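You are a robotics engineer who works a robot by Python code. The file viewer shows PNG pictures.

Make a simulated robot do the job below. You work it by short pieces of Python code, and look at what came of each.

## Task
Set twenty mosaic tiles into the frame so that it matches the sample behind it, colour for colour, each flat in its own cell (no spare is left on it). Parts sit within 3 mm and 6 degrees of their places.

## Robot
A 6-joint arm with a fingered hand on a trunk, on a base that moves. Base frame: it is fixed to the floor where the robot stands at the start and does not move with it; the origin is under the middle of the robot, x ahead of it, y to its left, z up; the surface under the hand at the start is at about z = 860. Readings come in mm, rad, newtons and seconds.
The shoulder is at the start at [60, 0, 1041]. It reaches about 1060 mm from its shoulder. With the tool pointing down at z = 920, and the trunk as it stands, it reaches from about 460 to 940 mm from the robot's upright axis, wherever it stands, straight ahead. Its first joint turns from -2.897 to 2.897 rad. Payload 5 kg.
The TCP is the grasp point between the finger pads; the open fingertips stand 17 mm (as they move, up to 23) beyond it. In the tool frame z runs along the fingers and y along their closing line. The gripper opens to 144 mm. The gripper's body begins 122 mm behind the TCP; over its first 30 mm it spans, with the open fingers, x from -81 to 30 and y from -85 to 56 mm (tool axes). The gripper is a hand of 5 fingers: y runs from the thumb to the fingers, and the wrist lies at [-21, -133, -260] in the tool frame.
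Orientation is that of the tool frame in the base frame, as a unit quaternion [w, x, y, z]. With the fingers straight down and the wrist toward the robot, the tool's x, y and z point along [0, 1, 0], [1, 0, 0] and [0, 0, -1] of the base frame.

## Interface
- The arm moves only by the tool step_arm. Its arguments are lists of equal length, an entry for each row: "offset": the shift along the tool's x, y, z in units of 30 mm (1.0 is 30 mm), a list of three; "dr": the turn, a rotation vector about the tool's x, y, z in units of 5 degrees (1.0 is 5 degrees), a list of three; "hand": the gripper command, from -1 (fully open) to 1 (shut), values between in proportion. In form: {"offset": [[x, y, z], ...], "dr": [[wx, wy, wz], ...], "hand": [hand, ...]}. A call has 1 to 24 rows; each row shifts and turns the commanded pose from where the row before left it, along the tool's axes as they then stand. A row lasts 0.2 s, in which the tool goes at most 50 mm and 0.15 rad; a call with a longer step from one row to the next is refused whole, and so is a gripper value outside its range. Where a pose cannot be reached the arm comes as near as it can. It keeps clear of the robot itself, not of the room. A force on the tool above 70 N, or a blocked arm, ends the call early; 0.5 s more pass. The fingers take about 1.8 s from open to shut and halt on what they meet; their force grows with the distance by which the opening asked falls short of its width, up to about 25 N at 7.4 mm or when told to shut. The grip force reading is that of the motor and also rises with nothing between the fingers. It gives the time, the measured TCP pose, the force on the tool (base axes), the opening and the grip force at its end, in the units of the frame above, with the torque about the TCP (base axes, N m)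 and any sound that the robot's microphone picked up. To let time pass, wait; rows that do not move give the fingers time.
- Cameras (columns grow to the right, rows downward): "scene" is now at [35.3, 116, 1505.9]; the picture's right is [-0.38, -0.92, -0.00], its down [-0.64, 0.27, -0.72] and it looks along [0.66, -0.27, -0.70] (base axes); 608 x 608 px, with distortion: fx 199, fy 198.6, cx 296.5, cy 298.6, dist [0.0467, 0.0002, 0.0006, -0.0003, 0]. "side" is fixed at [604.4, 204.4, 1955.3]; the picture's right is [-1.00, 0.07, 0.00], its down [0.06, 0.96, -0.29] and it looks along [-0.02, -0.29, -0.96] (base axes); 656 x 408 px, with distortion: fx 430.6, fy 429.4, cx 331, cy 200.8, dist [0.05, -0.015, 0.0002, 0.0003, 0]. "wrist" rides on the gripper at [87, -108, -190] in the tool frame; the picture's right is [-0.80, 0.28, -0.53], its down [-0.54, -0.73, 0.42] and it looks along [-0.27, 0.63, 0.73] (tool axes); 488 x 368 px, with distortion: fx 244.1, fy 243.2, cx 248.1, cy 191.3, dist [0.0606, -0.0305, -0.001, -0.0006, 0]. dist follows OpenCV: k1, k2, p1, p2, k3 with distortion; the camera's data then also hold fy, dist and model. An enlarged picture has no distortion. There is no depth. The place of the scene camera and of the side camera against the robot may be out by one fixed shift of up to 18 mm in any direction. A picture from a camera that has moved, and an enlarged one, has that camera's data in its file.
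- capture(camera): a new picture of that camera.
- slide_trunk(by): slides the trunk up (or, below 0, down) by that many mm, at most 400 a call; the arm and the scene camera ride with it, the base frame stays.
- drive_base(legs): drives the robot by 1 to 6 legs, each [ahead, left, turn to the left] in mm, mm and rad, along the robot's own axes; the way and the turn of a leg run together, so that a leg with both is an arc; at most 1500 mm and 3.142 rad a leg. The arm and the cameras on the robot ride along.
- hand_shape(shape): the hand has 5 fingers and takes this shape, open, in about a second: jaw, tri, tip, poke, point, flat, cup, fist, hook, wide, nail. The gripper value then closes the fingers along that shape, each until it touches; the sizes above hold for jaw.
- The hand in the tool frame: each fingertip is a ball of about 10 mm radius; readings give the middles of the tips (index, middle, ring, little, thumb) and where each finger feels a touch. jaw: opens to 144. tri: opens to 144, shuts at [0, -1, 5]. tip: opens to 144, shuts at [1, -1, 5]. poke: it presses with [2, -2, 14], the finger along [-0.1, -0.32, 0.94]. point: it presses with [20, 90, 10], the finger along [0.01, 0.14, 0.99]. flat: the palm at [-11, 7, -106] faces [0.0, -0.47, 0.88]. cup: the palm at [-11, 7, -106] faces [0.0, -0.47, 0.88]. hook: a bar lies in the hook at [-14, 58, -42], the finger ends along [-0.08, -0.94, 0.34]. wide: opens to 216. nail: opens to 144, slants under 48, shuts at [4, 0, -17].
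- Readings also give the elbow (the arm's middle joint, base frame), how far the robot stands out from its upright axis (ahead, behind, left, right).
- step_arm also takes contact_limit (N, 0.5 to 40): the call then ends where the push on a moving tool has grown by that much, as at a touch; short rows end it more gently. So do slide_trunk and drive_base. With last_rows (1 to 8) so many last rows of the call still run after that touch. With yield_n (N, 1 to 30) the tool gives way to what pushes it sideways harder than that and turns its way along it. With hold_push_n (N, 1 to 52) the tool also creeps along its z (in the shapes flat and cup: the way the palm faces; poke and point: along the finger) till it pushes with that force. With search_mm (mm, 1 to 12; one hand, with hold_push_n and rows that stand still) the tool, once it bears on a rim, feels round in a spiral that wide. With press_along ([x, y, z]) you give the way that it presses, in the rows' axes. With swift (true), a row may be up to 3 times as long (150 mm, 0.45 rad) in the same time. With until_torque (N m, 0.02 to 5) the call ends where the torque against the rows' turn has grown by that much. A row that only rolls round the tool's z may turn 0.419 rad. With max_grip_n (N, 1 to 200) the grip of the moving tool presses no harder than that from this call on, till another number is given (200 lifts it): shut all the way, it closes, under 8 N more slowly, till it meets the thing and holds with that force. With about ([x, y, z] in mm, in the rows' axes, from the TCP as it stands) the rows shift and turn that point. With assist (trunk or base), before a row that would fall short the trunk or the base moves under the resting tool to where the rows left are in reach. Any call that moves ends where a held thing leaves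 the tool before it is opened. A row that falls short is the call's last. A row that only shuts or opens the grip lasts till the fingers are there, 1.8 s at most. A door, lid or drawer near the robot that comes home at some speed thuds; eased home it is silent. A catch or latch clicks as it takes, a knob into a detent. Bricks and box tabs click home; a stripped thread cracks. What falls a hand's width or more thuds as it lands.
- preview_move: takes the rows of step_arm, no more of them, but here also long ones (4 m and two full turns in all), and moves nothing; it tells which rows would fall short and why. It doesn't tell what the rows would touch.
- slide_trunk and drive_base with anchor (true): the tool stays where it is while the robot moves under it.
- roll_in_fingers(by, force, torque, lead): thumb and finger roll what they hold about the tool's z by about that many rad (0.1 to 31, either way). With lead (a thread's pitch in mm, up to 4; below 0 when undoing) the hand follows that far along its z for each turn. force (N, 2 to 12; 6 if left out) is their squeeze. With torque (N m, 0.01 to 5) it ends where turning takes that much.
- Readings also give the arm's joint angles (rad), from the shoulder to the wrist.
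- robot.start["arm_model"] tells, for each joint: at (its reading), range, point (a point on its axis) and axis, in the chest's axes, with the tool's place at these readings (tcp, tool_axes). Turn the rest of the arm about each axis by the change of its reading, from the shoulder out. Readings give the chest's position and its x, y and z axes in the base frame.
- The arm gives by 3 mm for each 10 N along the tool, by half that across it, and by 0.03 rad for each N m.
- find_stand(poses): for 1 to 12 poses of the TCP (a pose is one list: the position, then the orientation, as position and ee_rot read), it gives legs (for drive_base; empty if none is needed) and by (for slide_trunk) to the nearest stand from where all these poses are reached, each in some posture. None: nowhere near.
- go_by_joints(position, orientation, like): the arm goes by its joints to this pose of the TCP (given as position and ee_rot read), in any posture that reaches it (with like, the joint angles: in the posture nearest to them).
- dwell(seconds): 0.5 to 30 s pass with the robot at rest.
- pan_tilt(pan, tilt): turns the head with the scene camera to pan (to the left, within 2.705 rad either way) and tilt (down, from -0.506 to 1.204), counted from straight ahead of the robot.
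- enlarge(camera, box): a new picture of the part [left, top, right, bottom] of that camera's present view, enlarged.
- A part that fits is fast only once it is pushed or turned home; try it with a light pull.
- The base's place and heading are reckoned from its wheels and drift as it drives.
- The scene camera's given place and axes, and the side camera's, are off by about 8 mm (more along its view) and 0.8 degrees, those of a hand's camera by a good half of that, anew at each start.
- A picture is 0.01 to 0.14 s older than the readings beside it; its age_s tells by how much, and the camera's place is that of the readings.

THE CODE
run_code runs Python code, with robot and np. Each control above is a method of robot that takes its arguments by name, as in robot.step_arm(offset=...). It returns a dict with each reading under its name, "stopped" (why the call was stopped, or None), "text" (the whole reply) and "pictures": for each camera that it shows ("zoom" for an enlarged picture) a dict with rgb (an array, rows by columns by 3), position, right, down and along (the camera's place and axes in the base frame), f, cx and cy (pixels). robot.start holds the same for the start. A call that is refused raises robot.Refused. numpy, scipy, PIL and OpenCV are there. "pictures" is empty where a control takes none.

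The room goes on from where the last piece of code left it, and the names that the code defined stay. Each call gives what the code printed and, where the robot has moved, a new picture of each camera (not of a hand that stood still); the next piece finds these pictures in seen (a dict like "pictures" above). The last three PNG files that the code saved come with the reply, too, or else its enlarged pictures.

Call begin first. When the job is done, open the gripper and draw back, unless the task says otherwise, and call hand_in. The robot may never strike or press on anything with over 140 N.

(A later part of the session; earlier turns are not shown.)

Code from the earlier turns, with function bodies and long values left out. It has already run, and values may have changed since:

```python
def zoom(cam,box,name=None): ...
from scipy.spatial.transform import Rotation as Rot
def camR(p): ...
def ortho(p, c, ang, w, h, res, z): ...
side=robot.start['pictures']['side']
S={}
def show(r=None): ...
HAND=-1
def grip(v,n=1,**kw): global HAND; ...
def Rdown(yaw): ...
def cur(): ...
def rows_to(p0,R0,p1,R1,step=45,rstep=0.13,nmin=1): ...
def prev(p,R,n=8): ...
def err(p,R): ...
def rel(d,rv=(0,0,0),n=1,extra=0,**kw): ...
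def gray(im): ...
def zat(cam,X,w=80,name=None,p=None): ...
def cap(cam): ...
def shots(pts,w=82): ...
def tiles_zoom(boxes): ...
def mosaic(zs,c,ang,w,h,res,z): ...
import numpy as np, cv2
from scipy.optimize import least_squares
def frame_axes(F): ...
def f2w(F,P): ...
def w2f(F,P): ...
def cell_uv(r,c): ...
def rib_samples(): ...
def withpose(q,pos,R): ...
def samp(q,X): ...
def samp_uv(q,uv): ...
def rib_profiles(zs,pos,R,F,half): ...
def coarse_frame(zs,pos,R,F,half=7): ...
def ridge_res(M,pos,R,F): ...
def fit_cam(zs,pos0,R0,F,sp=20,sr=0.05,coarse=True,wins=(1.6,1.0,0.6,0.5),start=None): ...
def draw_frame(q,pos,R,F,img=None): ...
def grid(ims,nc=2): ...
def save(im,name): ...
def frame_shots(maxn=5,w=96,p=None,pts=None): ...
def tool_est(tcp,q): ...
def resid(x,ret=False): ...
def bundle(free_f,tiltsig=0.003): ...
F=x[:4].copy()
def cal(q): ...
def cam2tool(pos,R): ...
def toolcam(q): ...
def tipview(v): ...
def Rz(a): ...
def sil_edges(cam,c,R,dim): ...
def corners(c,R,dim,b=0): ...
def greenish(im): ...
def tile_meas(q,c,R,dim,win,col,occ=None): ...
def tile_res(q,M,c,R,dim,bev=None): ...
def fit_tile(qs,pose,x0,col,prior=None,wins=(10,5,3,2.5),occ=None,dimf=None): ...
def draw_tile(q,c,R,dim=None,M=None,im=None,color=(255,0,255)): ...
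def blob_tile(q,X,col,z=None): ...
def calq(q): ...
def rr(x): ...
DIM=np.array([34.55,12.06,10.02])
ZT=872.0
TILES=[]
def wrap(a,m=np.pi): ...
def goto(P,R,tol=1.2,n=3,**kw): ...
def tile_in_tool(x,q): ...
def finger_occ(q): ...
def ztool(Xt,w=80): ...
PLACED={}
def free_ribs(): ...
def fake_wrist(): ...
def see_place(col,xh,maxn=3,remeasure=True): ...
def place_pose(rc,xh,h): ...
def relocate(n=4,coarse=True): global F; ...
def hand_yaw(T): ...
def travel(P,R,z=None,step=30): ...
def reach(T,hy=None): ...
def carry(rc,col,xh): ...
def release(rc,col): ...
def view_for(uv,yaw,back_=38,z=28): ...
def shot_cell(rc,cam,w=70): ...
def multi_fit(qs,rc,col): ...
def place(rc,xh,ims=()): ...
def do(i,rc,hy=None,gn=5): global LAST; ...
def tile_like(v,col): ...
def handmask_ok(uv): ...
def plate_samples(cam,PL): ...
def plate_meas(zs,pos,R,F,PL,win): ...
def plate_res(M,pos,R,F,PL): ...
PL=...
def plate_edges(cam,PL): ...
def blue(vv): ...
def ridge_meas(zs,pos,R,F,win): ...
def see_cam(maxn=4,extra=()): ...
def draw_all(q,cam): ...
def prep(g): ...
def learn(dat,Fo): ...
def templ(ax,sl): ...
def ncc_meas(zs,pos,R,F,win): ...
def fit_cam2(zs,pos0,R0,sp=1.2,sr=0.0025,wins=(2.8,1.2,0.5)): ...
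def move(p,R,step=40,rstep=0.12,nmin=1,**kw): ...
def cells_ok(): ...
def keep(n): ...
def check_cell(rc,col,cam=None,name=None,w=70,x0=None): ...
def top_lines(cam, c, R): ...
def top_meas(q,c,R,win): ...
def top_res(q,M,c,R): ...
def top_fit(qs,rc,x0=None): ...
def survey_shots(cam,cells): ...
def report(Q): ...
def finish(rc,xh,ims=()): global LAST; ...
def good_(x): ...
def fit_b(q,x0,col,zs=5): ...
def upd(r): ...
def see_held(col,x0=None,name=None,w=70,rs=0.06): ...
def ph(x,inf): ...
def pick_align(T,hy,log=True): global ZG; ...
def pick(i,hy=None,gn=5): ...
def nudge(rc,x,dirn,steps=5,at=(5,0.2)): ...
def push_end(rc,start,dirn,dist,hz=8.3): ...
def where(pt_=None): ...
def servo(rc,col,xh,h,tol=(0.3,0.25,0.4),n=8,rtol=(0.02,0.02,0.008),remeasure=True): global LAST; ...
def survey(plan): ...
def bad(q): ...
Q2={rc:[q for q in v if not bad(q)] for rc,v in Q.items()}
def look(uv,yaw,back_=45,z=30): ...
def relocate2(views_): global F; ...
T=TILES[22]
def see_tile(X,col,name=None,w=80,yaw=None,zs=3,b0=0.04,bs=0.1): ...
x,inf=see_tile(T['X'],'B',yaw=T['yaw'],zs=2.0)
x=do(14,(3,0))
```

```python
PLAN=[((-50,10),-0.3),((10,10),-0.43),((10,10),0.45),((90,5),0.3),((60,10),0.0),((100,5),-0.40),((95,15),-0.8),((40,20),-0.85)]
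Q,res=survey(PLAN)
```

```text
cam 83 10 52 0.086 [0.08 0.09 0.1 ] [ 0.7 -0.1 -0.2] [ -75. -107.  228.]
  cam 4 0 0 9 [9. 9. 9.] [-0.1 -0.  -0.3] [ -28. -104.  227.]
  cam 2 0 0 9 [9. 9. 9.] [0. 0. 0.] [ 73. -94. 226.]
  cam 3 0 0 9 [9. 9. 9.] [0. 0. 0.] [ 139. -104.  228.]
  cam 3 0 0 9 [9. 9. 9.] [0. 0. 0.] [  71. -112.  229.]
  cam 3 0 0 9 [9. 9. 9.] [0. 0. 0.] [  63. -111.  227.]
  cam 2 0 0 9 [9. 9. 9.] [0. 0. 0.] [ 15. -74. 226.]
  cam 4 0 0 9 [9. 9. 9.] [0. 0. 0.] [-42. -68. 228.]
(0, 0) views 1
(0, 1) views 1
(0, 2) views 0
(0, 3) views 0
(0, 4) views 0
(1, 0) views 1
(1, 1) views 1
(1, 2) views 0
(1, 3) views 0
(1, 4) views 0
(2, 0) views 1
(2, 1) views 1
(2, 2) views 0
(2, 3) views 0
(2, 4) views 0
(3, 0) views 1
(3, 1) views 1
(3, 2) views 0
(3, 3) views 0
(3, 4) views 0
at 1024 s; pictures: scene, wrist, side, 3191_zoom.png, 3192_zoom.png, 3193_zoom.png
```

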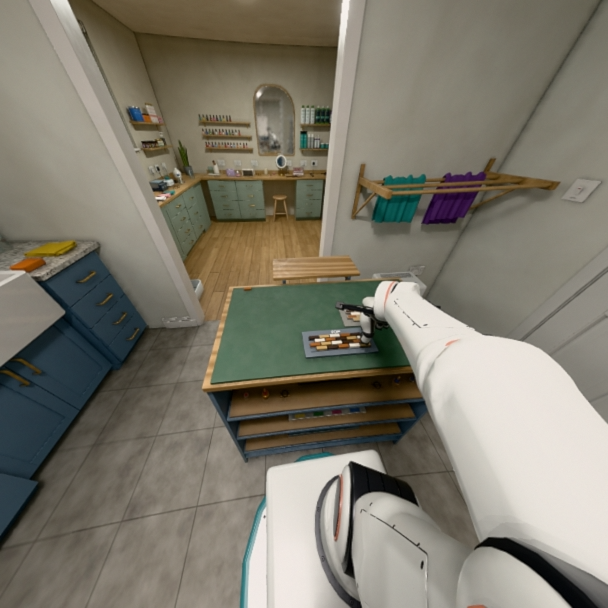

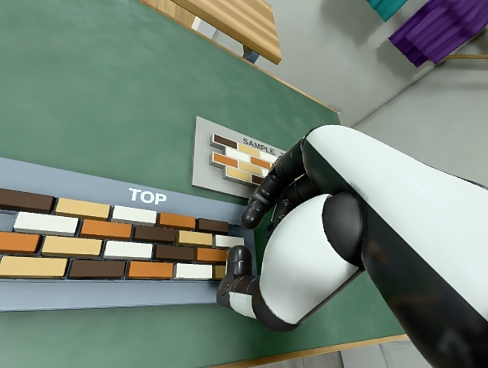

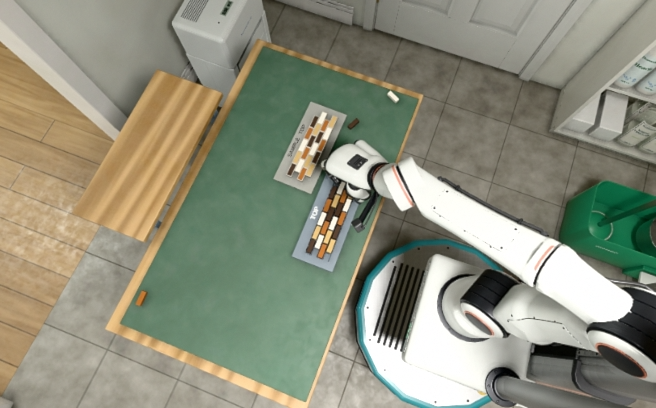

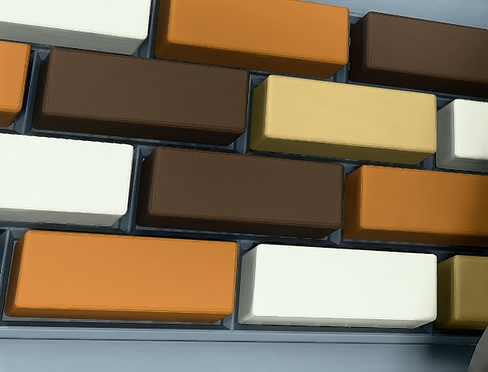

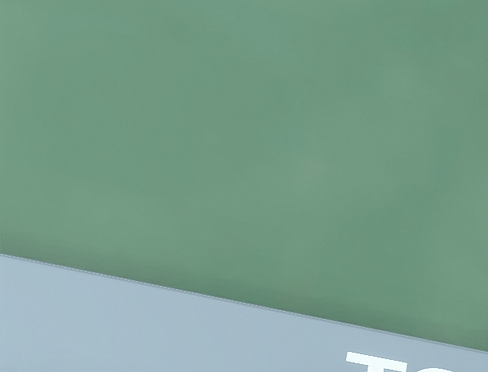

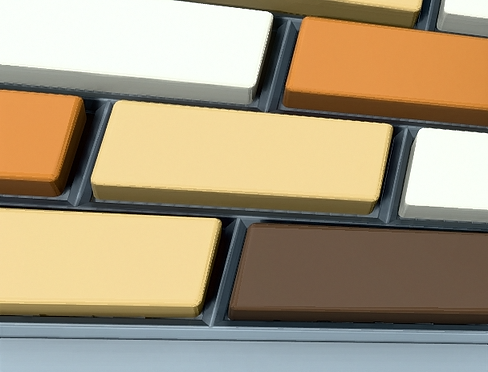

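```python
REF=report(Q2) if False else None
import io,contextlib
with contextlib.redirect_stdout(io.StringIO()):
    Fkeep=F.copy(); F=np.array([574.66021984,-82.10111825,-0.43528231,887.20618463]); REF=report(Q2); F=Fkeep
def look2(uv,yaw):
    R=Rdown(yaw); P=f2w(F,[[uv[0],uv[1],30]])[0]-R@[45,5,0]
    if 'every row' not in prev(P,R,8)['text']: print('  no reach',uv,yaw); return {}
    move(P,R); grip(HAND,2); fw=fake_wrist(); ps=plate_samples(w2f(F,fw['position'])[0],PL)
    _,zs=frame_shots(3,p=fw,pts=np.c_[ps[:,:2],np.zeros(len(ps))]); p0,R0=cal(zs[0]); sh=survey_shots((p0,R0),PLACED); A=frame_axes(F); x=np.zeros(6)
    cam=lambda x:(p0+x[:3],Rot.from_rotvec(x[3:]).as_matrix()@R0)
    tp={rc:(f2w(F,np.r_[cell_uv(*rc),-2.8+DIM[2]/2]+REF[rc][:3]*[1,1,0])[0],A@Rz(REF[rc][5])) for rc in sh if rc in REF}
    for k,win in enumerate((3,1.2,0.7,0.5)):
        Mp=plate_meas(zs,*cam(x),F,PL,max(win,0.8)); Mt={rc:top_meas(withpose(sh[rc],*cam(x)),*tp[rc],win) for rc in tp} if k else {}
        Rc=cam(x)[1]
        def raw(x):
            pos,R1=cam(x); out=[plate_res(Mp,pos,R1,F,PL)]
            for rc,M in Mt.items():
                M2=M.copy(); M2[:,1:4]=M[:,1:4]@Rc@R1.T; out.append(top_res({'position':pos},M2,*tp[rc])-np.where(M[:,4]>0,0,REF[rc][6]))
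            return np.concatenate(out)
        w=1.
        for it in range(3):
            x=least_squares(lambda x:np.r_[w*raw(x)/0.15,x[:3]/1.2,x[3:]/0.0025],x,x_scale=[1,1,1,.005,.005,.005]).x; e=raw(x); w=1/(1+(e/0.25)**2)**0.75
    inl=np.abs(e)<0.3; print('  cam',len(Mp),len(tp),inl.sum(),len(e),np.sqrt(np.mean(e[inl]**2)).round(3),x[:3].round(1))
    return {rc:withpose(q,*cam(x)) for rc,q in sh.items()} if inl.mean()>0.85 else {}
Q={rc:[] for rc in PLACED}
for uv,yaw in [((40,20),-0.85),((100,15),-0.8),((105,5),-0.40),((90,5),0.3),((60,10),0.0),((10,10),0.45),((10,10),-0.43),((-50,10),-0.3)]:
    for rc,q in look2(uv,yaw).items(): Q[rc].append(q)
res=report(Q)
```

```text
cam 28 11 229 236 0.074 [0.5 0.4 0.6]
  cam 41 8 180 182 0.071 [0.8 0.9 0.5]
  cam 46 11 237 238 0.065 [1.5 0.3 1.1]
  cam 57 15 337 338 0.07 [ 0.5 -0.6  1.2]
  cam 47 15 324 326 0.066 [ 1.  -0.   0.7]
  cam 50 14 313 313 0.062 [0.4 0.2 0.5]
  cam 44 11 234 236 0.066 [1.2 0.2 0.5]
  cam 35 6 146 146 0.061 [0.5 0.6 0.5]
(0, 0) B 5 off [ 0.32  0.22 -0.09] deg [ 0.7 -0.2  0.1] b 0.21 97 97 0.041 sd z,roll,pitch 0.08 [0.6 0.2]
(0, 1) Y 7 off [ 0.08 -0.2  -0.03] deg [0.8 0.2 0. ] b 0.21 137 137 0.027 sd z,roll,pitch 0.06 [0.6 0.2]
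(0, 2) W 7 off [-0.14  0.29  0.08] deg [ 1.4 -0.3 -0. ] b 0.29 129 129 0.039 sd z,roll,pitch 0.07 [0.7 0.3]
(0, 3) O 7 off [-0.16  0.51 -0.09] deg [ 1.6 -0.1  0.2] b 0.16 130 131 0.035 sd z,roll,pitch 0.06 [0.6 0.3]
(0, 4) B 5 off [ 0.12  0.56 -0.12] deg [ 1.4 -0.4 -0.2] b 0.15 97 97 0.069 sd z,roll,pitch 0.09 [0.8 0.3]
(1, 0) W 6 off [-0.1   0.23  0.08] deg [1.2 0.1 0.1] b 0.33 112 112 0.03 sd z,roll,pitch 0.07 [0.7 0.2]
(1, 1) O 7 off [0.15 0.28 0.02] deg [ 0.8  0.  -0. ] b 0.19 137 137 0.027 sd z,roll,pitch 0.06 [0.6 0.2]
(1, 2) B 7 off [-0.15  0.36  0.06] deg [ 1.3  0.1 -0.1] b 0.08 129 131 0.079 sd z,roll,pitch 0.07 [0.7 0.3]
(1, 3) Y 6 off [-0.27  0.22  0.13] deg [ 1.8 -0.6 -0.1] b 0.16 104 108 0.065 sd z,roll,pitch 0.07 [0.9 0.4]
(1, 4) W 5 off [0.23 0.08 0.01] deg [ 1.8 -0.2  0.1] b 0.26 97 97 0.034 sd z,roll,pitch 0.09 [1.  0.4]
(2, 0) O 5 off [-0.21  0.21 -0.06] deg [0.6 0.1 0.3] b 0.21 97 97 0.042 sd z,roll,pitch 0.08 [0.7 0.2]
(2, 1) Y 6 off [-0.27  0.2   0.02] deg [0.7 0.2 0.2] b 0.22 117 117 0.029 sd z,roll,pitch 0.06 [0.7 0.2]
(2, 2) W 6 off [-0.25  0.13  0.12] deg [1.6 0.1 0.1] b 0.27 114 114 0.03 sd z,roll,pitch 0.06 [0.8 0.3]
(2, 3) B 7 off [-0.28  0.23 -0.33] deg [ 0.6  1.6 -0.5] b 0.11 123 129 0.085 sd z,roll,pitch 0.06 [0.9 0.3]
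(2, 4) O 5 off [-0.27  0.39 -0.06] deg [ 2.  -0.   0.1] b 0.08 97 97 0.032 sd z,roll,pitch 0.1 [1.  0.4]
(3, 0) Y 5 off [ 0.24 -0.03  0.04] deg [0.7 0.2 0.3] b 0.24 97 97 0.032 sd z,roll,pitch 0.07 [0.8 0.2]
(3, 1) B 6 off [-0.01  0.06  0.25] deg [ 1.3 -0.8 -0. ] b 0.32 96 102 0.096 sd z,roll,pitch 0.09 [0.9 0.4]
(3, 2) O 7 off [0.01 0.24 0.15] deg [ 1.5  0.4 -0.3] b 0.11 114 114 0.045 sd z,roll,pitch 0.06 [0.8 0.3]
(3, 3) W 6 off [-0.21 -0.07  0.27] deg [ 1.2 -0.4 -0.4] b 0.33 94 94 0.032 sd z,roll,pitch 0.06 [0.8 0.3]
(3, 4) Y 5 off [-0.11 -0.12  0.01] deg [ 1.3 -0.  -0.4] b 0.17 90 90 0.04 sd z,roll,pitch 0.09 [1.2 0.4]
at 1037 s; pictures: scene, wrist, side, 3334_zoom.png, 3335_zoom.png, 3336_zoom.png
```

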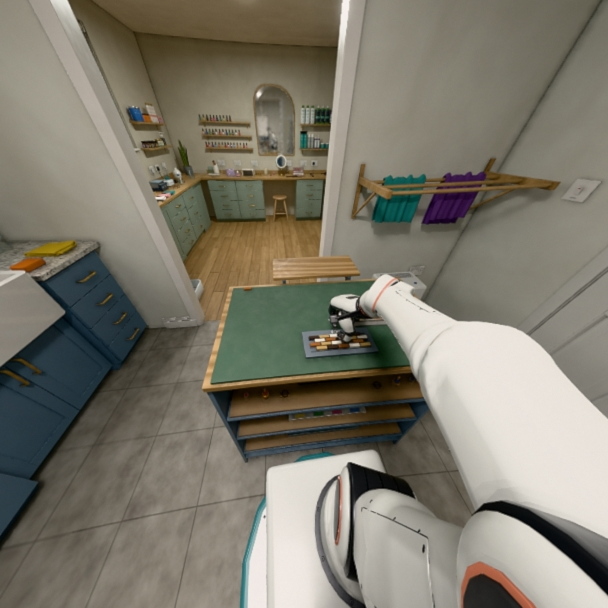

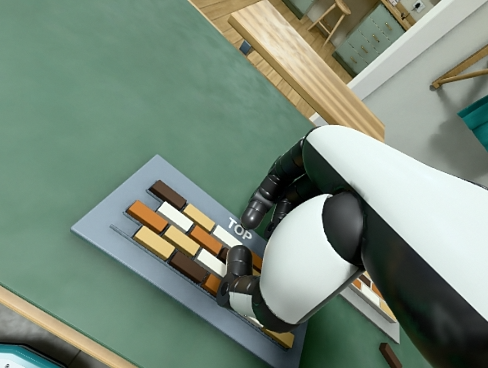

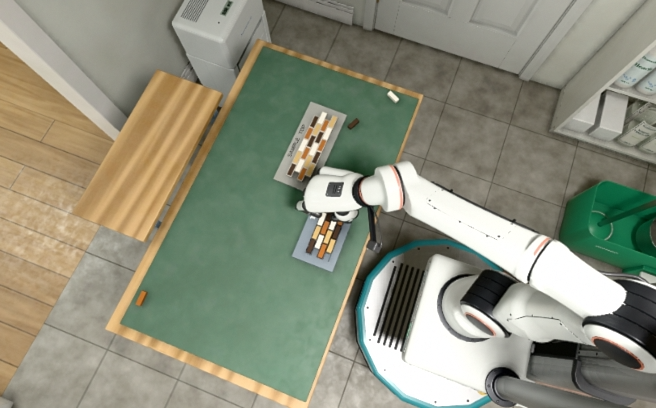

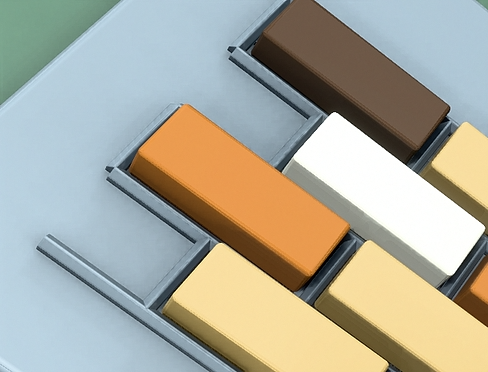

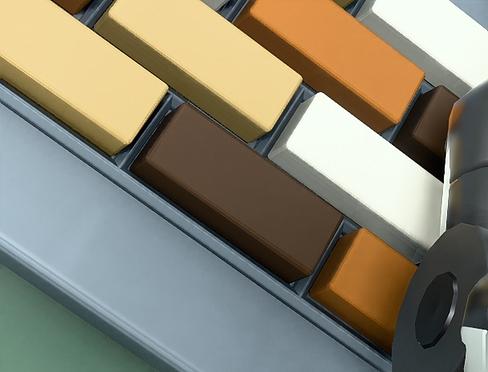

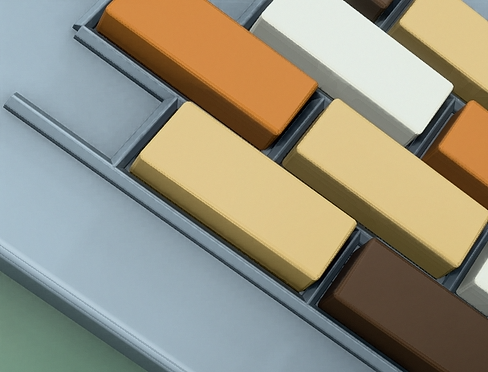

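```python
move(np.r_[cur()[0][:2],1000],cur()[1]); move([720,170,1100],Rdown(-0.1))
upd(robot.hand_shape(shape='jaw')); grip(-1,2); upd(robot.dwell(seconds=2)); show()
q1=zoom('side',[255,95,365,200]); q2=zoom('side',[275,163,385,278])
o1=ortho(q1,[626,-285],F[2]-0.025,280,130,0.35,890); o2=ortho(q2,[588,-70],F[2],280,130,0.35,895)
save(np.vstack([o1,o2]),'a.png')
now=cap('side')['rgb']; save(np.hstack([side['rgb'][30:,90:440],now[30:,90:440]]),'b.png')
```

```text
{'stopped': None, 'position': [717.2, 167.5, 1102.3], 'ee_rot': [-0.004, 0.743, 0.669, -0.001], 'force': [0.4, 0.5, 0.7], 'finger_gap': 138.3, 'finger_force': 0.1} tips [7.6, 81.4, 5.0] [-0.4, -83.2, 2.6]
at 1045 s; pictures: scene, wrist, side, a.png, b.png
```

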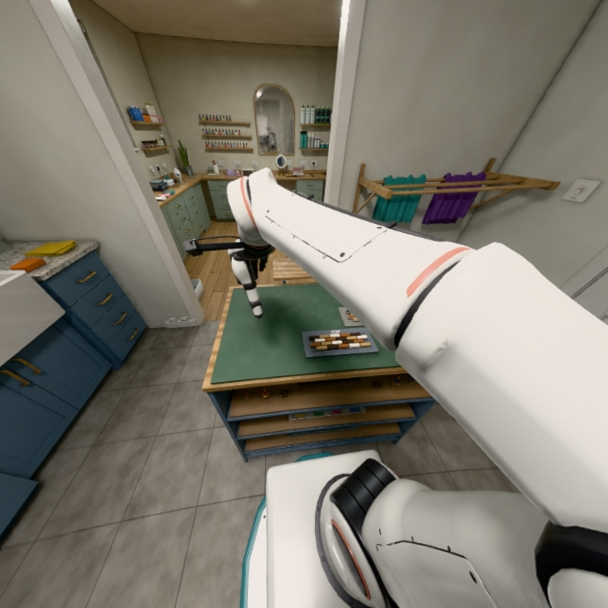

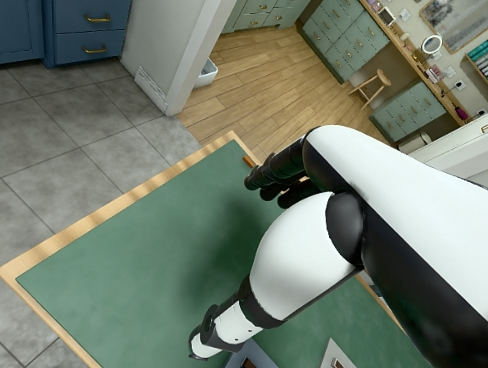

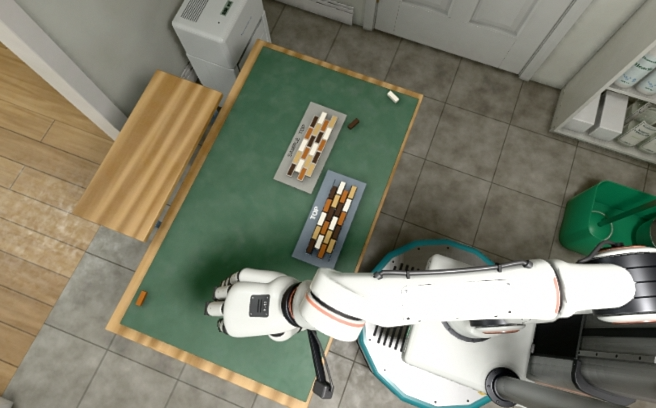

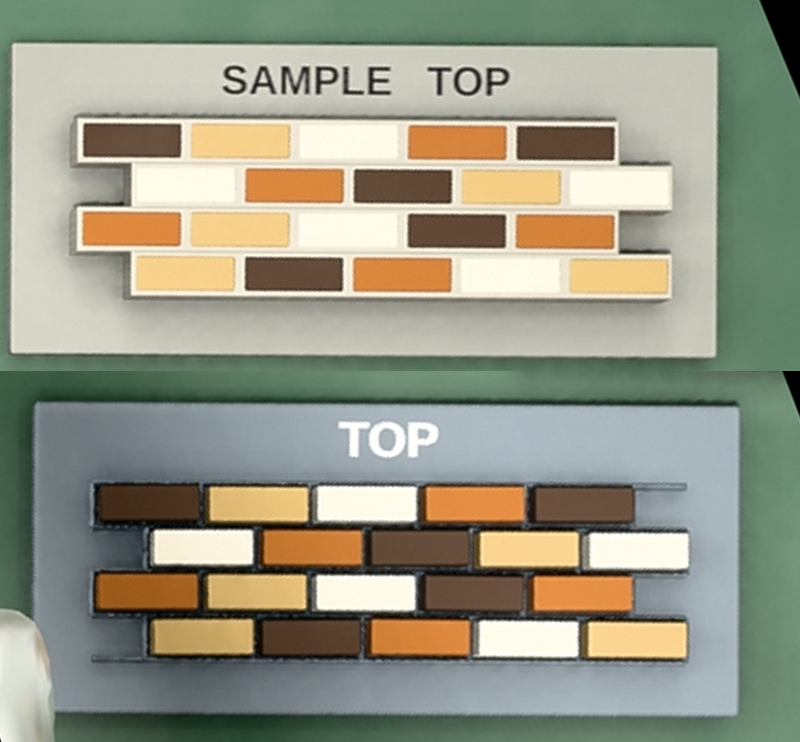

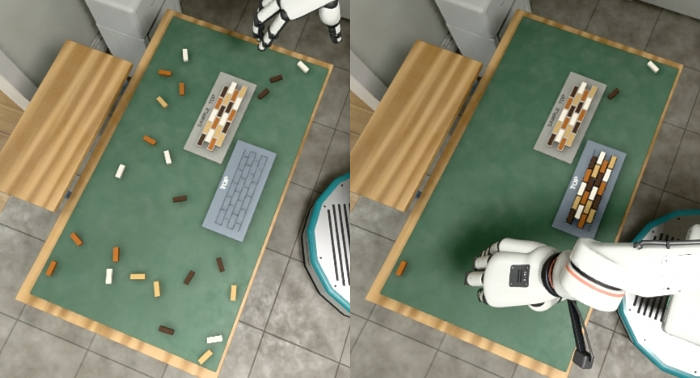

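Request:
hand_in()

```text
Handed in.
```

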